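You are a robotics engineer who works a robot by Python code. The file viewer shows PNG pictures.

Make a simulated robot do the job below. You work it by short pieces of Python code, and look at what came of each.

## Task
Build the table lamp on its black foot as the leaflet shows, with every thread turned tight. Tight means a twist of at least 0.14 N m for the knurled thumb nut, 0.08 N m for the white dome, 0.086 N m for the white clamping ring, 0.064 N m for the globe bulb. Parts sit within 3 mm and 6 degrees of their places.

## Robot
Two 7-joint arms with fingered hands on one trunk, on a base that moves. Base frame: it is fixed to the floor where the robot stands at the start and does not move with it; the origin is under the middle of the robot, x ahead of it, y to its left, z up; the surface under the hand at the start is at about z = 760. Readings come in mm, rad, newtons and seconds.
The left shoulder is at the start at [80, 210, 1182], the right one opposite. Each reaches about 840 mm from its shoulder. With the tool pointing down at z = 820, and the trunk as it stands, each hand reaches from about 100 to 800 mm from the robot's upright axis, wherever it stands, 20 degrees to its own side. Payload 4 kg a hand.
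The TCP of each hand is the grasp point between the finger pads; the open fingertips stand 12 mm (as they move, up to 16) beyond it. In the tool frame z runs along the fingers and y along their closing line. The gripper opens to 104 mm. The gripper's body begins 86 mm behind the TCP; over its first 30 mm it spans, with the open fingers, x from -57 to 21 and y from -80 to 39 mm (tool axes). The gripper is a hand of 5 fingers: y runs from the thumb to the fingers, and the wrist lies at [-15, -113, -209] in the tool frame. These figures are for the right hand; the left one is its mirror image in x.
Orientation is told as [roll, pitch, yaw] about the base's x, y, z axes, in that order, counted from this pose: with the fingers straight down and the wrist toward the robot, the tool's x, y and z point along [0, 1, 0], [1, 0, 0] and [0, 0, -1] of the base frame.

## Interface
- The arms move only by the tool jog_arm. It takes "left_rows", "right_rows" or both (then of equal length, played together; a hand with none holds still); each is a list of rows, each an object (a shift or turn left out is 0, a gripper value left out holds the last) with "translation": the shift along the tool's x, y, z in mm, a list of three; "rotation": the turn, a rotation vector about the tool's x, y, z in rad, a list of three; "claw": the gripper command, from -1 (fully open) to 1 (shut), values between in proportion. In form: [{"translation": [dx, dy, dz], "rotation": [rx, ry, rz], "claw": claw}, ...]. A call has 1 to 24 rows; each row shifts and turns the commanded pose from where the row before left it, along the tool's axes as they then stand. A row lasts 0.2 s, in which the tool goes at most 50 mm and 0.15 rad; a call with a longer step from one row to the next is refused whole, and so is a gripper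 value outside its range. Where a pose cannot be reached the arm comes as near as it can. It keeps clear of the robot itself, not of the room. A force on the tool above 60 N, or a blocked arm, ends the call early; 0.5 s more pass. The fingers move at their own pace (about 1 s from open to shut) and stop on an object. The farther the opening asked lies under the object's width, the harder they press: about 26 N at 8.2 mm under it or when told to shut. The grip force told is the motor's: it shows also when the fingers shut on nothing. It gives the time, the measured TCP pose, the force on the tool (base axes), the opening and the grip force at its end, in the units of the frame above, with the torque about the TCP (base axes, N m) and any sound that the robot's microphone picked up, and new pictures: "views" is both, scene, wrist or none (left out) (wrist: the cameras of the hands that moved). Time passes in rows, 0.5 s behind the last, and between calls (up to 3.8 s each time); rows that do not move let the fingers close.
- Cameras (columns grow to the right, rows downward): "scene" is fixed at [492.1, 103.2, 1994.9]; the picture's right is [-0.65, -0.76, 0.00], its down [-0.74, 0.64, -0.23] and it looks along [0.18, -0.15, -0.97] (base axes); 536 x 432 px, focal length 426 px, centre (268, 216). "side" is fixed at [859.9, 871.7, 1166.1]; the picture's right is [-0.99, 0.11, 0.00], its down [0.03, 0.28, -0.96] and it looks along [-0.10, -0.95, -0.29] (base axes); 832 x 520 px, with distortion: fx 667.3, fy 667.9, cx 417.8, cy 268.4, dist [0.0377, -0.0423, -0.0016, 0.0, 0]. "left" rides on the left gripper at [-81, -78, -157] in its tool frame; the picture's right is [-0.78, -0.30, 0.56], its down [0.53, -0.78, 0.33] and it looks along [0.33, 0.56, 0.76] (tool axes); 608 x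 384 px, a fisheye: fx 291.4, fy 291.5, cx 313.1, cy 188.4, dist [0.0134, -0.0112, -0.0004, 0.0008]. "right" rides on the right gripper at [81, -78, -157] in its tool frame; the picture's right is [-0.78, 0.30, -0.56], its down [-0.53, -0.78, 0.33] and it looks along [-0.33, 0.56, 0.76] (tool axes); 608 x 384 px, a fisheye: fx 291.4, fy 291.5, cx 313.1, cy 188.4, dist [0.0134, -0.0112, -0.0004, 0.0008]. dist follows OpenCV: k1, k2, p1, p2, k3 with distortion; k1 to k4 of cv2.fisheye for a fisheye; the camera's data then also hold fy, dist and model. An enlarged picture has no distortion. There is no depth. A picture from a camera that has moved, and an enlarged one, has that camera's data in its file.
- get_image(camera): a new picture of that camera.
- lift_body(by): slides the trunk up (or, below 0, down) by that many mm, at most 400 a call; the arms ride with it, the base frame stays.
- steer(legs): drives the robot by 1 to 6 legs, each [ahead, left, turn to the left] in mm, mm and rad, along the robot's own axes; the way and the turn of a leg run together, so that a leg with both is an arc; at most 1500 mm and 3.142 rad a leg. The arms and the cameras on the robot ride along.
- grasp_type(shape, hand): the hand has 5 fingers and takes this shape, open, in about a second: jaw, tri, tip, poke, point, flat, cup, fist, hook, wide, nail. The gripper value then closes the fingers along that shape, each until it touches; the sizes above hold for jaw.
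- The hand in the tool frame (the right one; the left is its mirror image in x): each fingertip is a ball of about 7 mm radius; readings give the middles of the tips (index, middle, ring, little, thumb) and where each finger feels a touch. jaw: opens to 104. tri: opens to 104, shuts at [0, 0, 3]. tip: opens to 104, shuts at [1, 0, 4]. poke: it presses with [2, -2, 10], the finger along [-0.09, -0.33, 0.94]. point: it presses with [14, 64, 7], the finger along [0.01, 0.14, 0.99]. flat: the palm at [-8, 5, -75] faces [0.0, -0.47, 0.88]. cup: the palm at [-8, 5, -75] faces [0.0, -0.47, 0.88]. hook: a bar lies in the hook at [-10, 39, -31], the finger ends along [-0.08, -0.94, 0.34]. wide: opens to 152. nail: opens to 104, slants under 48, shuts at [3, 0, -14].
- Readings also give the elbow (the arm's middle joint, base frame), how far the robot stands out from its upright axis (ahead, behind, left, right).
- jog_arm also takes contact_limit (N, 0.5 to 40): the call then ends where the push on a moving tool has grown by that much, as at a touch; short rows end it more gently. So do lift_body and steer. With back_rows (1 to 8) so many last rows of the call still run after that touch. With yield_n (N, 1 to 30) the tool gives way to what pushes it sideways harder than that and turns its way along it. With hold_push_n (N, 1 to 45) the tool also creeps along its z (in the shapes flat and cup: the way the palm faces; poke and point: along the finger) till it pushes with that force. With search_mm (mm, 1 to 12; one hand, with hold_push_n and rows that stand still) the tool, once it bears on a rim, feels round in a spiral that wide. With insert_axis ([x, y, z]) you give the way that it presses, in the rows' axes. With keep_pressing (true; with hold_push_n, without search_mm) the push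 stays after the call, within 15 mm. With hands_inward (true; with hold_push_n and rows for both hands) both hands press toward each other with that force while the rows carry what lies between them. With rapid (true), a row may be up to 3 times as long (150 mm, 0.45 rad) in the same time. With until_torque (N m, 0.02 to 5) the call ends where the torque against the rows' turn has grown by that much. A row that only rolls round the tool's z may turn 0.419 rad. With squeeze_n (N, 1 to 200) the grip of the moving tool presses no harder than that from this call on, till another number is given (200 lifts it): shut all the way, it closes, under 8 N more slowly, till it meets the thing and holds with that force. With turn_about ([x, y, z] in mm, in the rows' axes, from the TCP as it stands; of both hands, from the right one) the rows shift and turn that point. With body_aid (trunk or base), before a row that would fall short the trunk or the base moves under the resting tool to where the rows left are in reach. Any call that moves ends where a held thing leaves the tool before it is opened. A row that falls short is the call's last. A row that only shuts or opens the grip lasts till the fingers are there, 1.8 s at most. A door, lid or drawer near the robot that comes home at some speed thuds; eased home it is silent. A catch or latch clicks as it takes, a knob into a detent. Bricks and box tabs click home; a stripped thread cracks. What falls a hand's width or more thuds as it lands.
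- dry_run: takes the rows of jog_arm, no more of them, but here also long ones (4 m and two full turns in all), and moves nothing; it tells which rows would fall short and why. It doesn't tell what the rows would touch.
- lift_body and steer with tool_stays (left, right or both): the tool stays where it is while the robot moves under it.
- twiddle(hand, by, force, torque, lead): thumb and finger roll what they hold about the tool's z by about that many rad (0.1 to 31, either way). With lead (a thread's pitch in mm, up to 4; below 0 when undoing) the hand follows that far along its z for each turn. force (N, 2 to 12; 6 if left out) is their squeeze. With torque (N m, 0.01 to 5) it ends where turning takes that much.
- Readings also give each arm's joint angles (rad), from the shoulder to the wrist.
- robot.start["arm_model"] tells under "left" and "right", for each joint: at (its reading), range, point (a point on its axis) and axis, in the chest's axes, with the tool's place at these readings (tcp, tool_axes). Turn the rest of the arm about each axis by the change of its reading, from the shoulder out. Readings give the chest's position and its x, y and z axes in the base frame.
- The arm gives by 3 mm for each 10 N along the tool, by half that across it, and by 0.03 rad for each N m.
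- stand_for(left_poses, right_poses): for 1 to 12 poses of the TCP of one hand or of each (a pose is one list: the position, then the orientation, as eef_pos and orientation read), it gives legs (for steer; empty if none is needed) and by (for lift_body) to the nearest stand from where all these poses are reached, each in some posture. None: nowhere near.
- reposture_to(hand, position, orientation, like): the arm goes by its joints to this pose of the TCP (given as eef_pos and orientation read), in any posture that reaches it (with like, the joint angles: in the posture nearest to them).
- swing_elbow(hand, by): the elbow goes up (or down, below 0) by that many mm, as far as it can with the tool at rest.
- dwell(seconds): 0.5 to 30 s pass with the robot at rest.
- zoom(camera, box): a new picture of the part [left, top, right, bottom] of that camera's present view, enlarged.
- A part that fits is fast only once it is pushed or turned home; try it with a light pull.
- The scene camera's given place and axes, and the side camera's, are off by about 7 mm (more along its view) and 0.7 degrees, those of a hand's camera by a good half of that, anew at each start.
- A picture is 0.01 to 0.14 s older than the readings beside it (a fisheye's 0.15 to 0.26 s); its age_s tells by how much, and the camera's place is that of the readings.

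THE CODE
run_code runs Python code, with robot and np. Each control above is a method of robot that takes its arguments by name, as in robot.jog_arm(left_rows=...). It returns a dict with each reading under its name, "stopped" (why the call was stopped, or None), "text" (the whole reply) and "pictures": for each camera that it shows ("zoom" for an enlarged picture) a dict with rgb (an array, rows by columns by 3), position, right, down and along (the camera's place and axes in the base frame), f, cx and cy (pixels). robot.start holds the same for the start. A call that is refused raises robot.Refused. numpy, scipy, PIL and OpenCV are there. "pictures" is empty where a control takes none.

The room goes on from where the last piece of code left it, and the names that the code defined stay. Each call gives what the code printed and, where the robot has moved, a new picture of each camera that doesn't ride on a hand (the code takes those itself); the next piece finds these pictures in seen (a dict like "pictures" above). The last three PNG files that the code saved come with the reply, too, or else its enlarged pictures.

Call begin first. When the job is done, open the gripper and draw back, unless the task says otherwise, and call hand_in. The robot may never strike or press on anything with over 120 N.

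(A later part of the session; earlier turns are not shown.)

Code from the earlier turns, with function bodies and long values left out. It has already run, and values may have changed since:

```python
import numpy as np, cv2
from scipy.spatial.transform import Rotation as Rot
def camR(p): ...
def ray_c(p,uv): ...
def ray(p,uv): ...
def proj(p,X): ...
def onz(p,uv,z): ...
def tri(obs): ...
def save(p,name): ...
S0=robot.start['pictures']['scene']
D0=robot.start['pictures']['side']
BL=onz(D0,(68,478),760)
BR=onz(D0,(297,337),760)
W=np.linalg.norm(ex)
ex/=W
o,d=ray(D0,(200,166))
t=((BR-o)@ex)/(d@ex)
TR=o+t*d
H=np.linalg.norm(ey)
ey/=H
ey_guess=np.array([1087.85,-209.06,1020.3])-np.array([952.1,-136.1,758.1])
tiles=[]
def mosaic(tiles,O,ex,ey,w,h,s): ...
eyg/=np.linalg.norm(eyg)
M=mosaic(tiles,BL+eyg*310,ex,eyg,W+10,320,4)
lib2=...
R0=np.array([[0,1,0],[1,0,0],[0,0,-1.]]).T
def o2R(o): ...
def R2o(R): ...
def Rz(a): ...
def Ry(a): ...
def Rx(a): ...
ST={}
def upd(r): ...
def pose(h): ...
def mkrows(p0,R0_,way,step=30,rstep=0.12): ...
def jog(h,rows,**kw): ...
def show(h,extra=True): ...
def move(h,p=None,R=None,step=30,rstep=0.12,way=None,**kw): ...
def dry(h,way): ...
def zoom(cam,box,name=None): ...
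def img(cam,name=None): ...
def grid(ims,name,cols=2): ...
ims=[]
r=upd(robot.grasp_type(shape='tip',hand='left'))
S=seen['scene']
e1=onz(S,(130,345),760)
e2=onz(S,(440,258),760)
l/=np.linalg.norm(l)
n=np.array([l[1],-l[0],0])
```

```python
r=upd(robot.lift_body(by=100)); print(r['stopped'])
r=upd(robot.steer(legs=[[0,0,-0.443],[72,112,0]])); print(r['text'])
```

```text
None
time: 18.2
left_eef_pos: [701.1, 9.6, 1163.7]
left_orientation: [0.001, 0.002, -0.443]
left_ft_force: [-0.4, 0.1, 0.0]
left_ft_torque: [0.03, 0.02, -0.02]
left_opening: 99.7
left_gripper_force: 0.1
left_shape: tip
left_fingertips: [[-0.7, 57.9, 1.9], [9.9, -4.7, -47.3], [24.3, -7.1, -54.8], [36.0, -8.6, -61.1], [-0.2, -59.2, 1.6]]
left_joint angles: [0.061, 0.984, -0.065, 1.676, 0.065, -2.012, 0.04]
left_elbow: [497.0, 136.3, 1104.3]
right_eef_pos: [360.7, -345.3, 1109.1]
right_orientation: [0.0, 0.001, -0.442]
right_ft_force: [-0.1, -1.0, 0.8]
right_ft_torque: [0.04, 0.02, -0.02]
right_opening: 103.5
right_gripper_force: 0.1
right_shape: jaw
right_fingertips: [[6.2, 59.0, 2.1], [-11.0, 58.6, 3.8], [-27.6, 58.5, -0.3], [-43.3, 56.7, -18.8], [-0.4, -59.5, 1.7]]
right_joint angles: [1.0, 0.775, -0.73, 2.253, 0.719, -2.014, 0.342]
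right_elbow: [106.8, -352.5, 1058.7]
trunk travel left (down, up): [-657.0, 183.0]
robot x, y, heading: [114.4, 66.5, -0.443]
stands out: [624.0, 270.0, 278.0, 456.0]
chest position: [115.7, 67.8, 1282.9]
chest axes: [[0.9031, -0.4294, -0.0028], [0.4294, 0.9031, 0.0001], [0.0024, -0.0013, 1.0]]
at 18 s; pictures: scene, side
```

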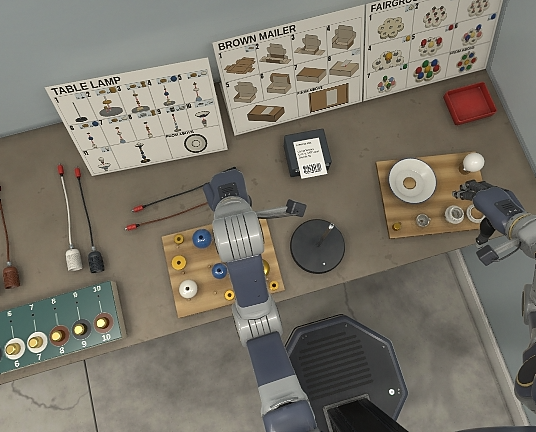

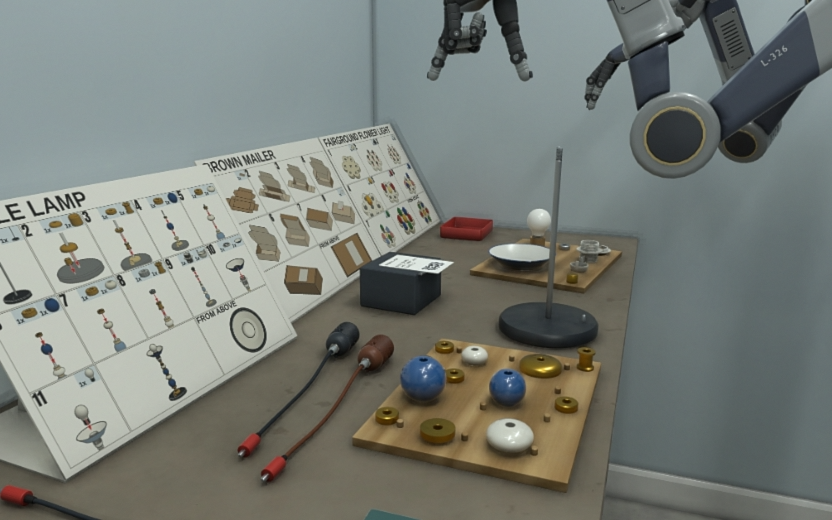

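```python
HD=-0.4455
nU=np.array([np.cos(HD),np.sin(HD),0]); nV=np.array([-np.sin(HD),np.cos(HD),0]); EZ=np.array([0,0,1.])
def T(u,v,z): return u*nU+v*nV+z*EZ
def iT(P): P=np.asarray(P,float); return np.array([P@nU,P@nV,P[2]])
def Rh(h,yaw=0,tilt=0,pitch=0):
    s=-1 if h=='left' else 1
    return Rz(HD+np.radians(yaw))@Ry(np.radians(pitch))@Rx(s*np.radians(tilt))@R0
for yaw in [0,-30,30]:
    R=Rh('left',yaw,30)
    print(yaw,dry('left',[(T(620,330,1100),R),(T(600,380,900),R),(T(670,430,790),R),(T(475,265,790),R),(T(530,500,790),R),(T(550,300,1090),R),(T(550,113,1090),R),(T(550,113,790),R)]))
```

```text
0 every row is in reach
left fingertips at the last pose, as now bent (base frame): [[597.0, -161.0, 789.0], [555.0, -105.0, 827.0], [560.0, -87.0, 826.0], [565.0, -75.0, 826.0], [491.0, -109.0, 790.0]]
-30 left hand would fall short: row 3 (row 3: joint 4 at its end (1 is at the shoulder); short by 36.0 mm and 0.0 rad; another posture of the arm reaches the last pose; with body_aid the robot looks for a place from which the rows are in reach)
left fingertips at the last pose, as now bent (base frame): [[577.0, -183.0, 789.0], [568.0, -114.0, 827.0], [581.0, -101.0, 826.0], [592.0, -93.0, 826.0], [511.0, -85.0, 789.0]]
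30 every row is in reach
left fingertips at the last pose, as now bent (base frame): [[603.0, -131.0, 789.0], [538.0, -104.0, 827.0], [534.0, -86.0, 825.0], [532.0, -73.0, 826.0], [485.0, -140.0, 790.0]]
at 18 s; pictures: scene, side
```

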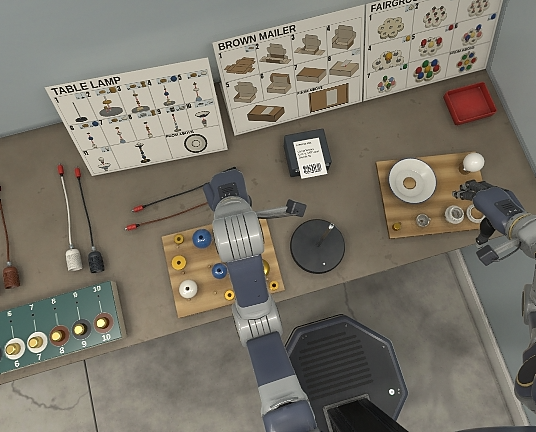

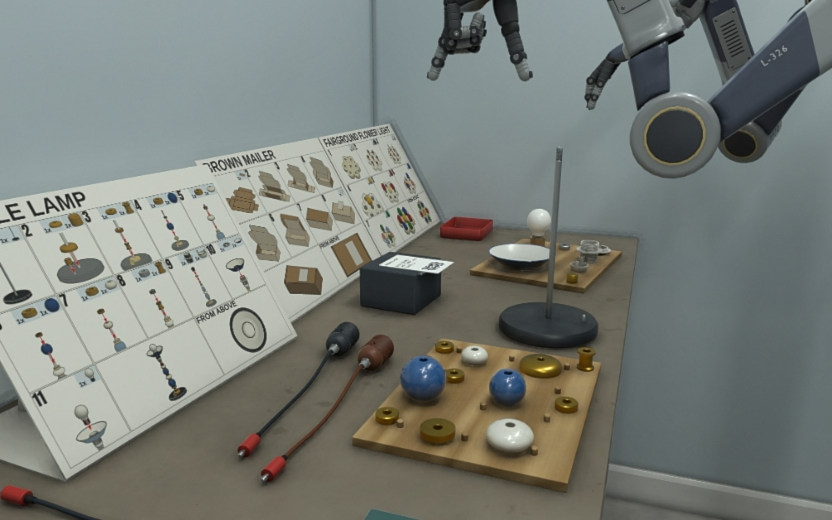

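```python
VIEWS=[]
def tileset(cam,nx=3,ny=3,box=None):
    W,H={'left':(608,384),'right':(608,384),'scene':(536,432),'side':(832,520)}[cam]
    if box is None: box=(0,0,W,H)
    x0,y0,x1,y1=box; w=(x1-x0)/nx; h=(y1-y0)/ny; out=[]
    for i in range(nx):
        for j in range(ny):
            b=[max(0,x0+i*w-0.08*w),max(0,y0+j*h-0.08*h),min(W,x0+(i+1.08)*w),min(H,y0+(j+1.08)*h)]
            out.append(zoom(cam,b))
    return out
def capture(cam,nx=3,ny=3,box=None):
    full=img(cam)
    v={'cam':cam,'full':full,'tiles':tileset(cam,nx,ny,box)}
    if cam in('left','right'): v['pose']=pose(cam)
    VIEWS.append(v); return v
r=move('left',way=[(T(620,400,1080),Rh('left',0,30)),(T(590,440,960),Rh('left',0,30))]); show('left'); print(ST['left_elbow'],ST['left_joint angles'],ST['chest position'])
v=capture('left'); grid([v['full']]+v['tiles'],'g.png',3)
print({k:x for k,x in v['tiles'][0].items() if k!='rgb'}); print({k:x for k,x in v['full'].items() if k!='rgb'})
```

```text
left pos [721.7 143.  960. ] ori [-0.525  0.003 -0.449] F [-0.3, -0.6, 0.9] T [0.01, -0.02, -0.01] open 99.7 gf 0.0
[411.6, 202.4, 1014.8] [0.358, 0.529, 0.403, 1.429, 0.583, -1.672, -0.421] [114.8, 67.8, 1281.4]
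{'position': array([ 653.4,  185.7, 1136.5]), 'right': array([-0.6793, -0.7285, -0.0882]), 'down': array([-0.5738,  0.6022, -0.5553]), 'along': array([ 0.4576, -0.3266, -0.827 ]), 'f': 309.6, 'cx': 663.9, 'cy': 663.9, 'age_s': 0.192}
{'position': array([ 653.4,  185.7, 1136.5]), 'right': array([-0.6793, -0.7285, -0.0882]), 'down': array([-0.5738,  0.6022, -0.5553]), 'along': array([ 0.4576, -0.3266, -0.827 ]), 'f': 291.4, 'cx': 313.1, 'cy': 188.4, 'fy': 291.5, 'dist': array([ 0.0134, -0.0112, -0.0004,  0.0008]), 'model': 'fisheye', 'age_s': 0.192}
at 21 s; pictures: scene, side
```

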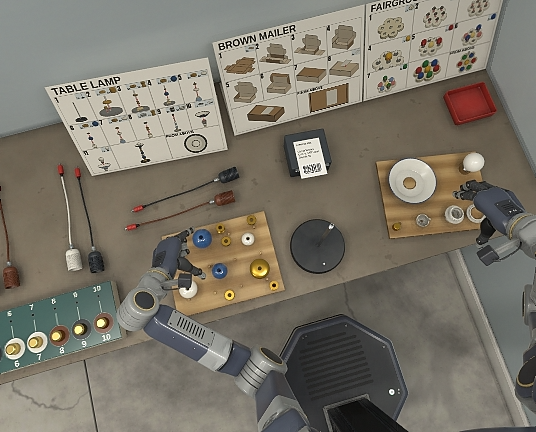

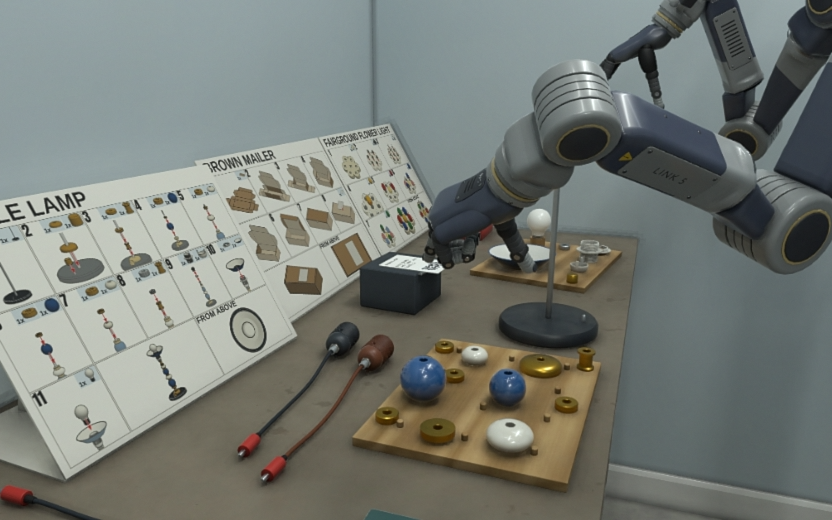

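View /workdir/runs/start0/g.png

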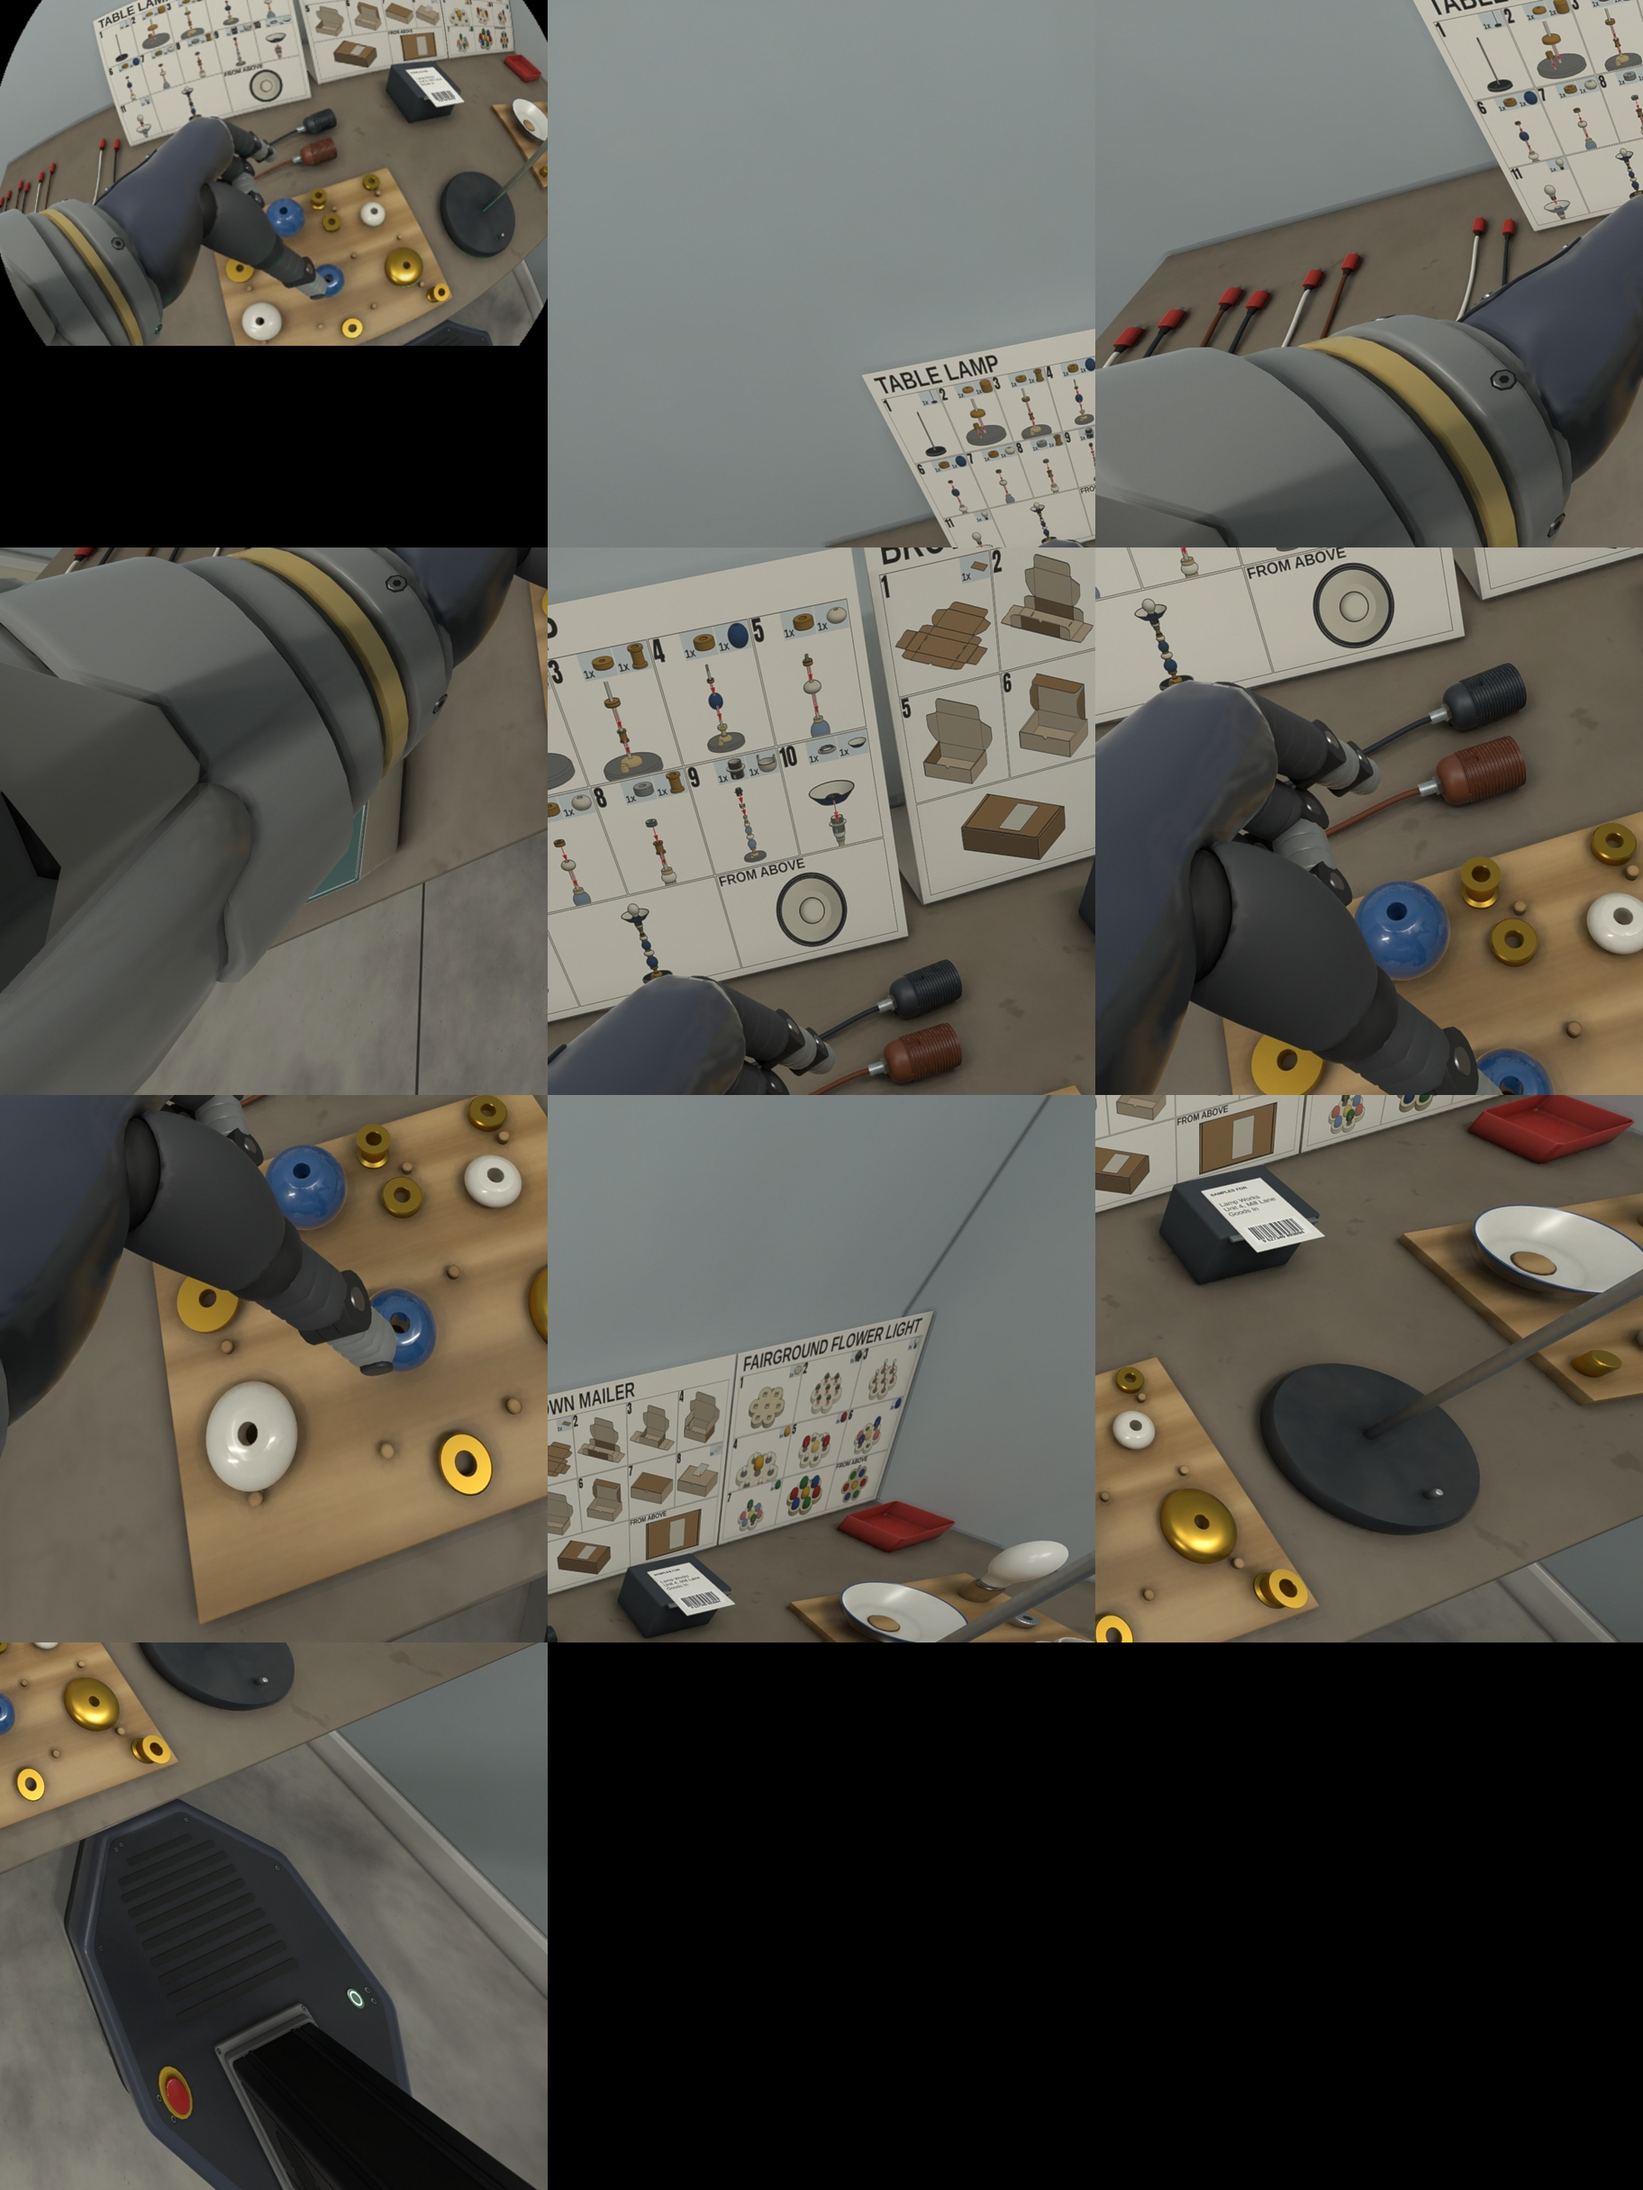

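```python
def capture_region(cam,pts,zf=3.5):
    full=img(cam); H,W=full['rgb'].shape[:2]
    uv=proj(full,pts).reshape(-1,2); tiles=[]; done=[]
    w=W/zf*(0.75 if cam in('left','right') else 1); h=(w if cam in('left','right') else H/zf)
    for q in uv:
        if not(5<q[0]<W-5 and 5<q[1]<H-5): continue
        if any(abs(q[0]-c[0])<w*0.36 and abs(q[1]-c[1])<h*0.36 for c in done): continue
        c=[np.clip(q[0],w/2,W-w/2),np.clip(q[1],h/2,H-h/2)]
        tiles.append(zoom(cam,[c[0]-w/2,c[1]-h/2,c[0]+w/2,c[1]+h/2])); done.append(c)
    v={'cam':cam,'full':full,'tiles':tiles}
    if cam in('left','right'): v['pose']=pose(cam)
    VIEWS.append(v); return v
S=S0
LM0={'ringA':((178.7,239),780),'bigblue':((201,237),820),'spoolA':((220.5,227.5),800),'ringB':((226,241),780),'ringC':((251.5,220),780),'smallwhite':((248,238.5),795),
'disc':((179,262.5),780),'smallblue':((219,270),810),'cap':((259.5,268.3),785),'bigwhite':((187.5,288.7),800),'ringD':((229.5,295),780),'spoolB':((274,285.3),800),
'shaft':((323.6,255.6+8),795),'rodtop':((330.2,225.5),1053),'nut':((470,189),782),'shade':((409.5,183),772),'socket':((456,213),815),'clamp':((476.5,213),782),'knob':((396.7,226.7),788),'dome':((423,220),785)}
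LM={k:onz(S0,uv,z) for k,(uv,z) in LM0.items()}
for k in LM: print(k,iT(LM[k]).round())
PT=np.array(list(LM.values()))
for (u,v,z,yaw,tilt) in [(600,540,930,0,15),(640,500,900,-20,0),(680,430,930,20,35),(540,480,900,30,30),(640,330,930,0,40),(620,350,1000,45,10),(600,330,1100,0,35)]:
    R=Rh('left',yaw,tilt); t=dry('left',[(T(u,v,z),R)])
    if not t.startswith('every'): print(t); continue
    move('left',T(u,v,z),R); upd(robot.dwell(seconds=0.5)); show('left'); print('  elbow',iT(ST['left_elbow']).round())
    vv=capture_region('left',PT); print(len(vv['tiles']))
grid([v['full'] for v in VIEWS],'g.png',3)
```

```text
ringA [683. 495. 780.]
bigblue [663. 428. 820.]
spoolA [679. 370. 800.]
ringB [641. 365. 780.]
ringC [682. 278. 780.]
smallwhite [628. 302. 795.]
disc [616. 510. 780.]
smallblue [561. 402. 810.]
cap [539. 292. 785.]
bigwhite [535. 499. 800.]
ringD [489. 393. 780.]
spoolB [481. 266. 800.]
shaft [502. 114. 795.]
rodtop [ 559.  116. 1053.]
nut [ 601. -373.  782.]
shade [ 668. -210.  772.]
socket [ 539. -289.  815.]
clamp [ 527. -364.  782.]
knob [ 549. -122.  788.]
dome [ 548. -204.  785.]
left pos [774.2 230.9 930.5] ori [-0.262 -0.002 -0.444] F [-0.3, -0.2, -0.3] T [-0.02, -0.01, -0.04] open 99.7 gf 0.1
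  elbow [ 295.  395. 1029.]
9
left pos [792.  173.4 899.5] ori [ 0.005  0.003 -0.791] F [0.4, -0.4, -0.3] T [-0.01, 0.01, 0.0] open 99.7 gf 0.0
  elbow [ 301.  384. 1026.]
9
left pos [800.1  94.9 930.8] ori [-0.62  -0.002 -0.099] F [0.5, 0.2, -0.1] T [0.0, 0.0, 0.02] open 99.7 gf 0.1
  elbow [ 291.  345. 1017.]
5
left pos [692.5 200.8 900.6] ori [-0.519  0.     0.077] F [-0.2, 0.1, -0.1] T [0.0, -0.03, 0.0] open 99.7 gf 0.0
  elbow [181. 318. 983.]
8
left pos [721.   22.3 929.3] ori [-0.698  0.006 -0.442] F [-0.5, -0.1, -0.2] T [0.04, 0.0, -0.01] open 99.7 gf 0.1
  elbow [ 273.  333. 1006.]
9
left pos [ 710.3   48.4 1000.4] ori [-0.18  -0.007  0.34 ] F [-0.7, -0.2, 0.2] T [0.0, -0.01, -0.03] open 99.7 gf 0.0
  elbow [ 273.  300. 1009.]
7
left pos [ 684.6   39.9 1101. ] ori [-0.612  0.003 -0.448] F [0.3, 0.1, -0.4] T [0.0, -0.01, -0.03] open 99.7 gf 0.1
  elbow [ 332.  331. 1043.]
9
at 37 s; pictures: scene, side, g.png
```

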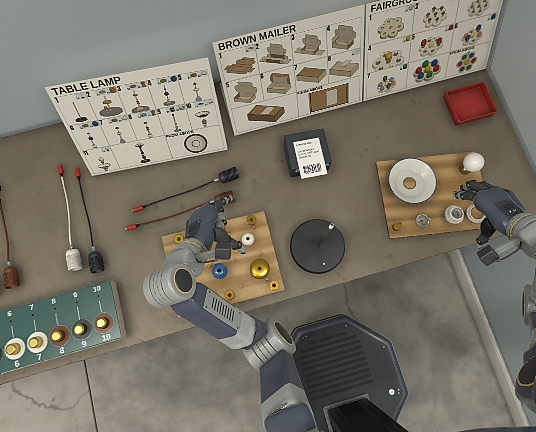

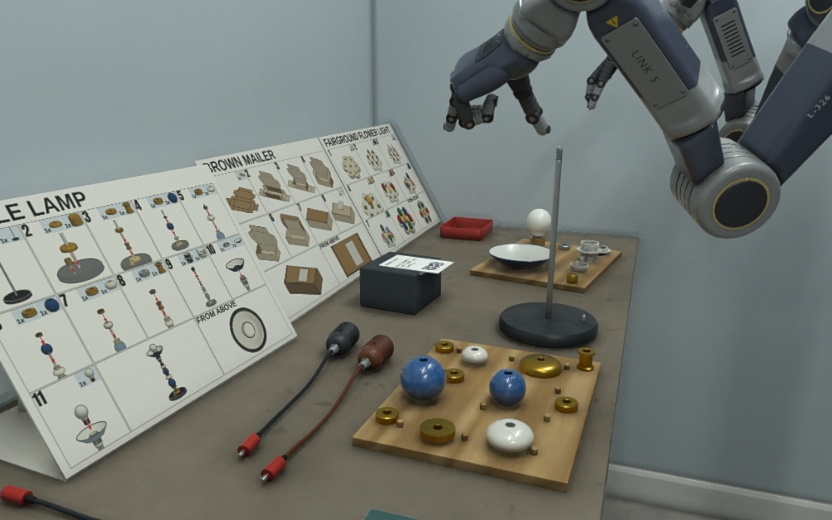

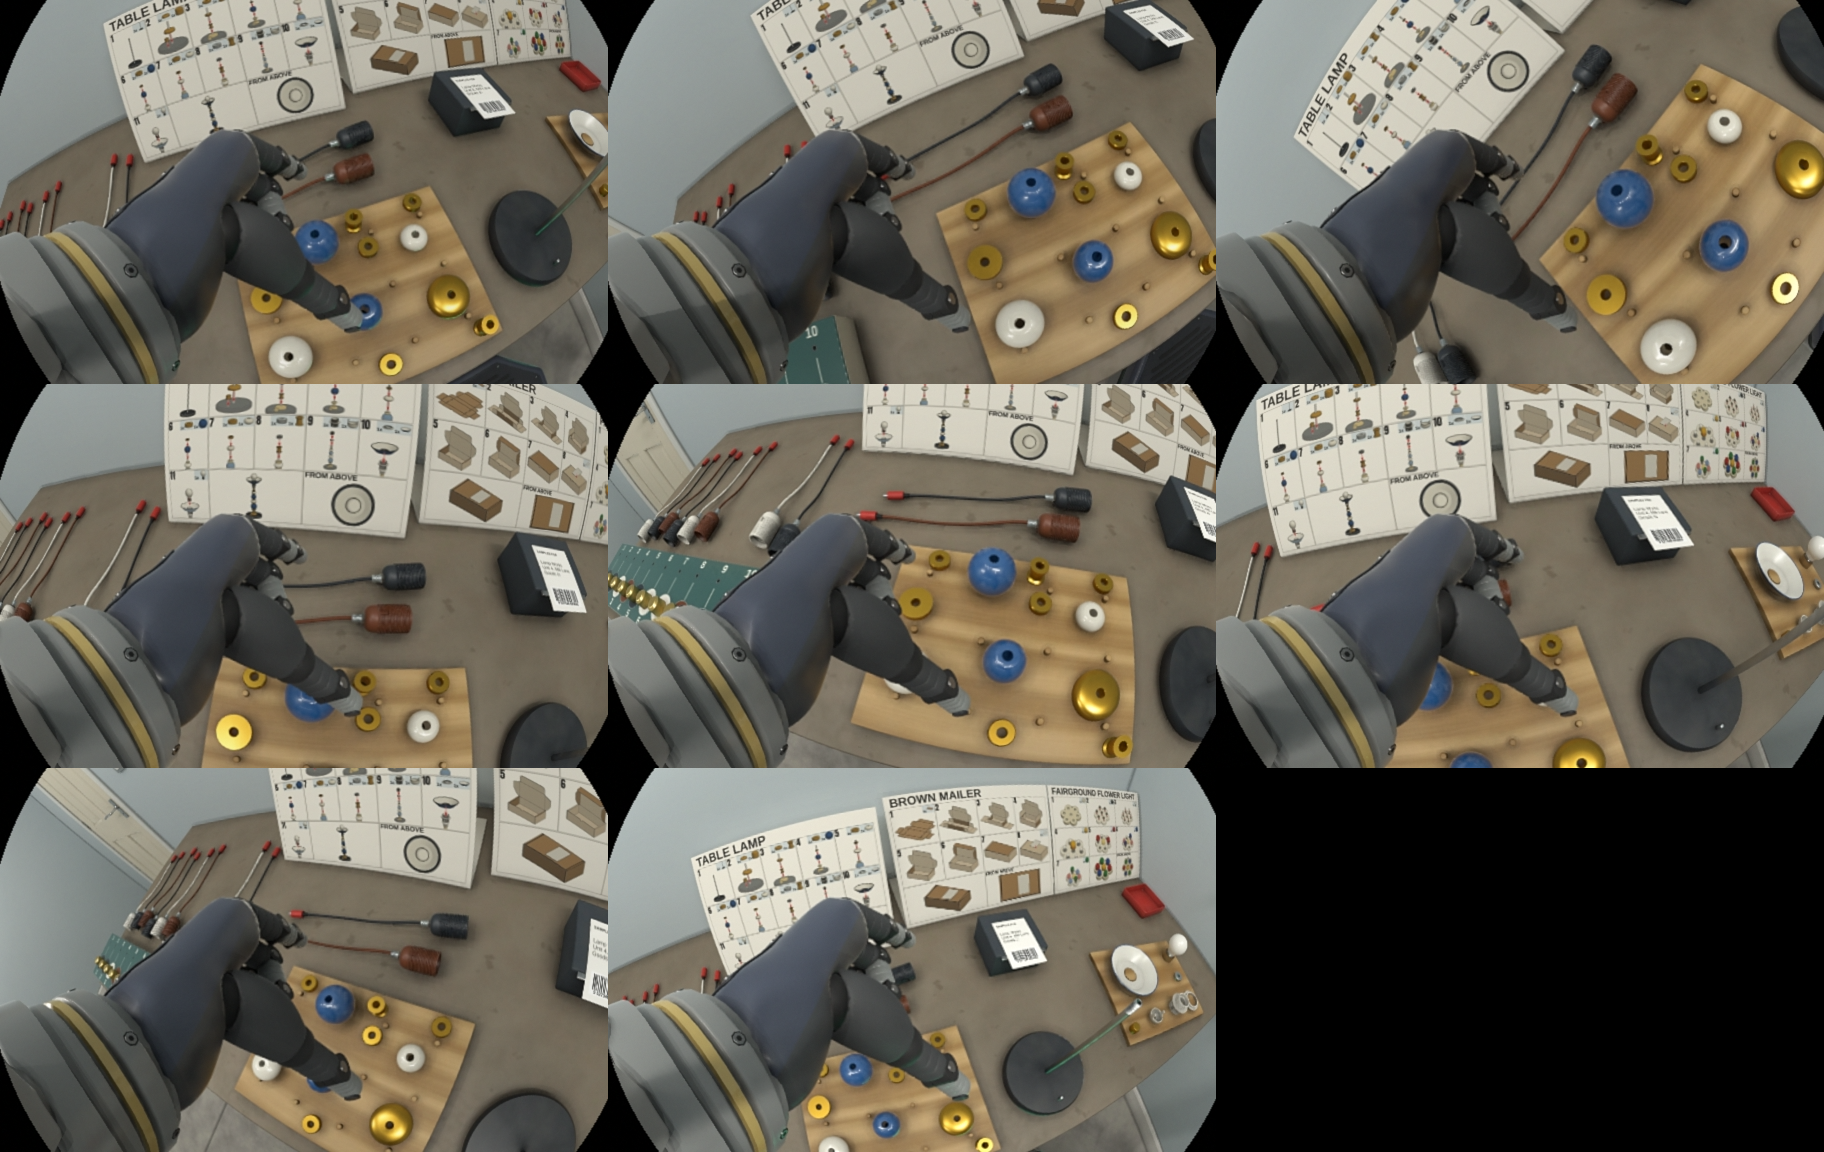

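```python
move('left',T(600,600,1120),Rh('left',0,20))
upd(robot.grasp_type(shape='tip',hand='right'))
for (u,v,z,yaw,tilt) in [(560,-330,980,0,10),(620,-380,950,20,0),(600,-250,950,0,30),(520,-280,930,-30,25),(580,-220,1000,-45,10),(620,-120,950,0,35),(600,-100,1100,0,35)]:
    R=Rh('right',yaw,tilt); t=dry('right',[(T(u,v,z),R)])
    if not t.startswith('every'): print(t); continue
    move('right',T(u,v,z),R); upd(robot.dwell(seconds=0.5)); show('right'); print('  elbow',iT(ST['right_elbow']).round(),ST['stands out'])
    vv=capture_region('right',PT); print(len(vv['tiles']))
grid([v['full'] for v in VIEWS if v['cam']=='right'],'g.png',3)
```

```text
right pos [ 362.6 -538.7  978.8] ori [ 0.17   0.006 -0.44 ] F [0.0, -0.2, 0.5] T [-0.01, -0.02, 0.0] open 97.8 gf 0.1
  elbow [ 194. -284. 1048.] [596.0, 270.0, 631.0, 544.0]
7
right pos [ 396.1 -612.1  952.2] ori [ 0.001 -0.008 -0.103] F [-0.5, 0.3, 0.3] T [-0.02, 0.01, -0.01] open 97.8 gf 0.0
  elbow [ 247. -309. 1095.] [613.0, 270.0, 630.0, 601.0]
6
right pos [ 433.4 -483.1  948.2] ori [ 0.523  0.    -0.439] F [-0.2, 0.4, 0.0] T [-0.01, -0.02, -0.02] open 97.8 gf 0.0
  elbow [ 218. -257. 1033.] [596.0, 270.0, 631.0, 538.0]
9
right pos [ 349.3 -476.8  931.7] ori [ 0.441  0.002 -0.968] F [-0.1, -0.2, 0.9] T [-0.01, 0.04, 0.02] open 97.8 gf 0.1
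  elbow [ 151. -151.  986.] [596.0, 270.0, 631.0, 483.0]
6
right pos [ 428.6 -446.6  997.5] ori [ 0.17   0.    -1.235] F [0.2, 0.3, -0.3] T [0.0, 0.02, -0.01] open 97.8 gf 0.1
  elbow [ 231. -219. 1018.] [596.0, 270.0, 631.0, 401.0]
5
right pos [ 506.4 -376.7  951.7] ori [ 0.611 -0.002 -0.445] F [-1.3, -0.2, -0.7] T [0.03, 0.02, -0.03] open 97.8 gf 0.1
  elbow [ 220. -218. 1015.] [615.0, 270.0, 631.0, 423.0]
8
right pos [ 498.3 -348.  1099.2] ori [ 0.611 -0.001 -0.446] F [-0.1, -0.4, -0.1] T [-0.01, 0.0, -0.03] open 97.8 gf 0.1
  elbow [ 268. -261. 1058.] [596.0, 270.0, 631.0, 436.0]
9
at 89 s; pictures: scene, side, g.png
```

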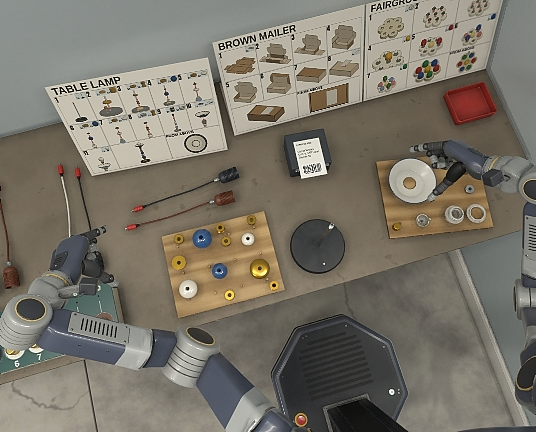

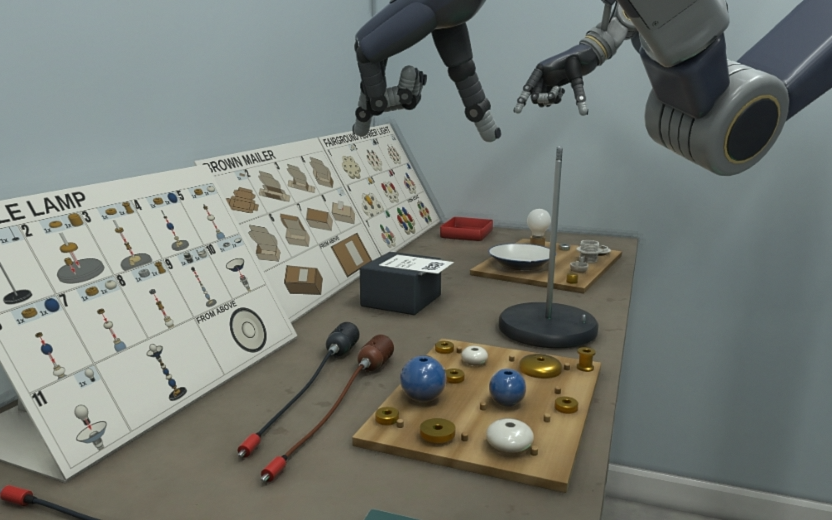

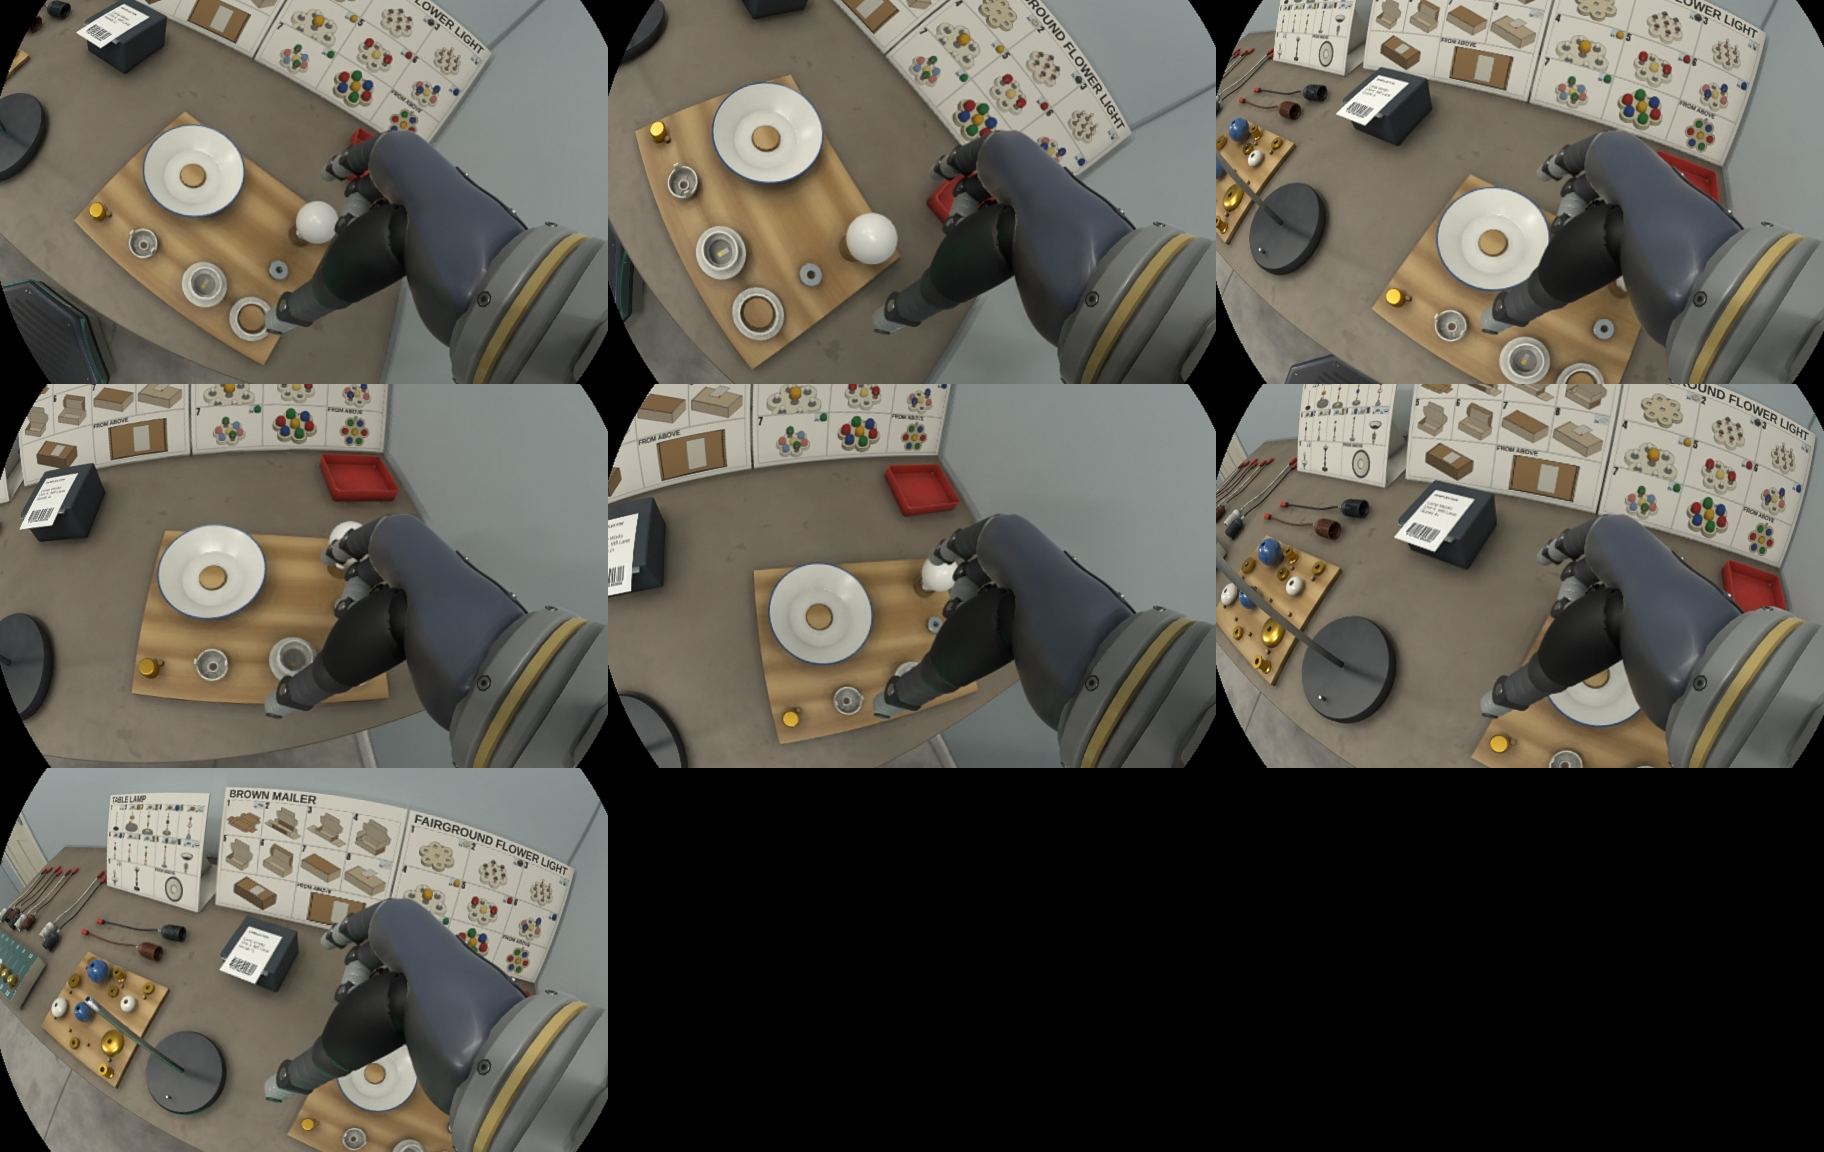

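```python
capture_region('scene',PT,6); capture_region('side',PT,6)
lib3=r'''
from scipy import ndimage as ndi
from scipy.optimize import least_squares, minimize
CAL={c:np.zeros(6) for c in ['left','right','scene','side']}   # rotvec (cam frame), shift (cam frame)
def corr(p,cam,x=None):
    x=CAL[cam] if x is None else x
    q=dict(p); Rc=camR(p).T
    U,_,Vt=np.linalg.svd(Rc); Rc=U@Vt
    q['position']=np.array(p['position'],float)+Rc@x[3:]
    R2=Rc@Rot.from_rotvec(x[:3]).as_matrix()
    q['right'],q['down'],q['along']=R2[:,0],R2[:,1],R2[:,2]
    return q
def besttile(v,P,x=None):
    b=None;bm=-1e9
    for t in v['tiles']:
        q=corr(t,v['cam'],x); c=(np.asarray(P)-q['position'])@q['along']
        if c<=0: continue
        uv=proj(q,P); h,w=t['rgb'].shape[:2]
        m=min(uv[0],w-uv[0],uv[1],h-uv[1])*c/t['f']
        sc=min(m,25)+t['f']*1e-4
        if m>3 and sc>bm: bm=sc;b=t
    return b
def ortho(q,P,half,s=8,ax=None):
    n=int(2*half*s); g=(np.arange(n)-(n-1)/2)/s
    a,b=np.meshgrid(g,g)
    e1,e2=(-nV,-nU) if ax is None else ax
    X=np.asarray(P)+a[...,None]*e1+b[...,None]*e2
    uv=proj(q,X.reshape(-1,3)).reshape(n,n,2).astype(np.float32)
    return cv2.remap(q['rgb'],uv[...,0],uv[...,1],cv2.INTER_CUBIC,borderMode=cv2.BORDER_REPLICATE)
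def circ_search(im,s,r,search,sign=1,rtol=0.0,arc=None):
    g=cv2.GaussianBlur(np.log(im.astype(np.float32)+12),(0,0),max(1,0.15*s))
    gx=np.stack([cv2.Sobel(g[...,k],cv2.CV_32F,1,0) for k in range(3)],-1); gy=np.stack([cv2.Sobel(g[...,k],cv2.CV_32F,0,1) for k in range(3)],-1)
    n=im.shape[0]; c0=(n-1)/2; th=np.linspace(0,2*np.pi,72,endpoint=False) if arc is None else np.linspace(arc[0],arc[1],60)
    cs,sn=np.cos(th),np.sin(th)
    def score(C,rr):
        C=np.atleast_2d(C)
        X=(c0+C[:,:1]*s+rr*s*cs).astype(np.float32); Y=(c0+C[:,1:2]*s+rr*s*sn).astype(np.float32)
        a=cv2.remap(gx,X,Y,cv2.INTER_LINEAR); b=cv2.remap(gy,X,Y,cv2.INTER_LINEAR)
        rad=a*cs[None,:,None]+b*sn[None,:,None]; tan=-a*sn[None,:,None]+b*cs[None,:,None]
        if sign==0: m=np.linalg.norm(rad,axis=-1)
        else: m=np.maximum(sign*rad.sum(-1)/1.7,0)
        m=np.maximum(m-0.7*np.linalg.norm(tan,axis=-1),0)
        return np.sqrt(m).mean(1)
    gg=np.arange(-search,search+1e-6,max(0.2,search/60)); C=np.array(np.meshgrid(gg,gg)).reshape(2,-1).T
    best=(-1,)
    for rr in np.arange(r-rtol,r+rtol+1e-6,0.25):
        sc=score(C,rr); k=sc.argmax()
        if sc[k]>best[0]: best=(sc[k],C[k],rr)
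    gg=np.arange(-0.3,0.301,0.04); C=best[1]+np.array(np.meshgrid(gg,gg)).reshape(2,-1).T
    for rr in (np.arange(best[2]-0.25,best[2]+0.251,0.05) if rtol>0 else [r]):
        sc=score(C,rr); k=sc.argmax()
        if sc[k]>best[0]: best=(sc[k],C[k],rr)
    return best
def fitcircle(q,P,r,search=4,sign=1,rtol=0.0,s=8,arc=None,ax=None,half=None):
    half=half or (r+search+rtol+2)
    im=ortho(q,P,half,s,ax); sc,c,rr=circ_search(im,s,r,search,sign,rtol,arc)
    e1,e2=(-nV,-nU) if ax is None else ax
    X=np.asarray(P)+c[0]*e1+c[1]*e2
    n=im.shape[0]; c0=(n-1)/2; vis=im.copy()
    for t in np.linspace(0,2*np.pi,24,endpoint=False):
        cv2.circle(vis,(int(round(c0+(c[0]+rr*np.cos(t))*s)),int(round(c0+(c[1]+rr*np.sin(t))*s))),1,(255,0,0),-1)
    return X,rr,float(sc),vis
'''
open('lib3.py','w').write(lib3); exec(lib3)
names=['ringA','bigblue','spoolA','ringB','ringC','smallwhite','disc','smallblue','cap','bigwhite','ringD','spoolB']
ims=[]
for v in VIEWS[:8]+VIEWS[-2:]:
    for k in names:
        t=besttile(v,LM[k])
        ims.append(ortho(corr(t,v['cam']),LM[k],30,2.5) if t is not None else np.zeros((150,150,3),np.uint8))
grid(ims,'g.png',len(names))
```

```text
at 99 s; pictures: g.png
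```

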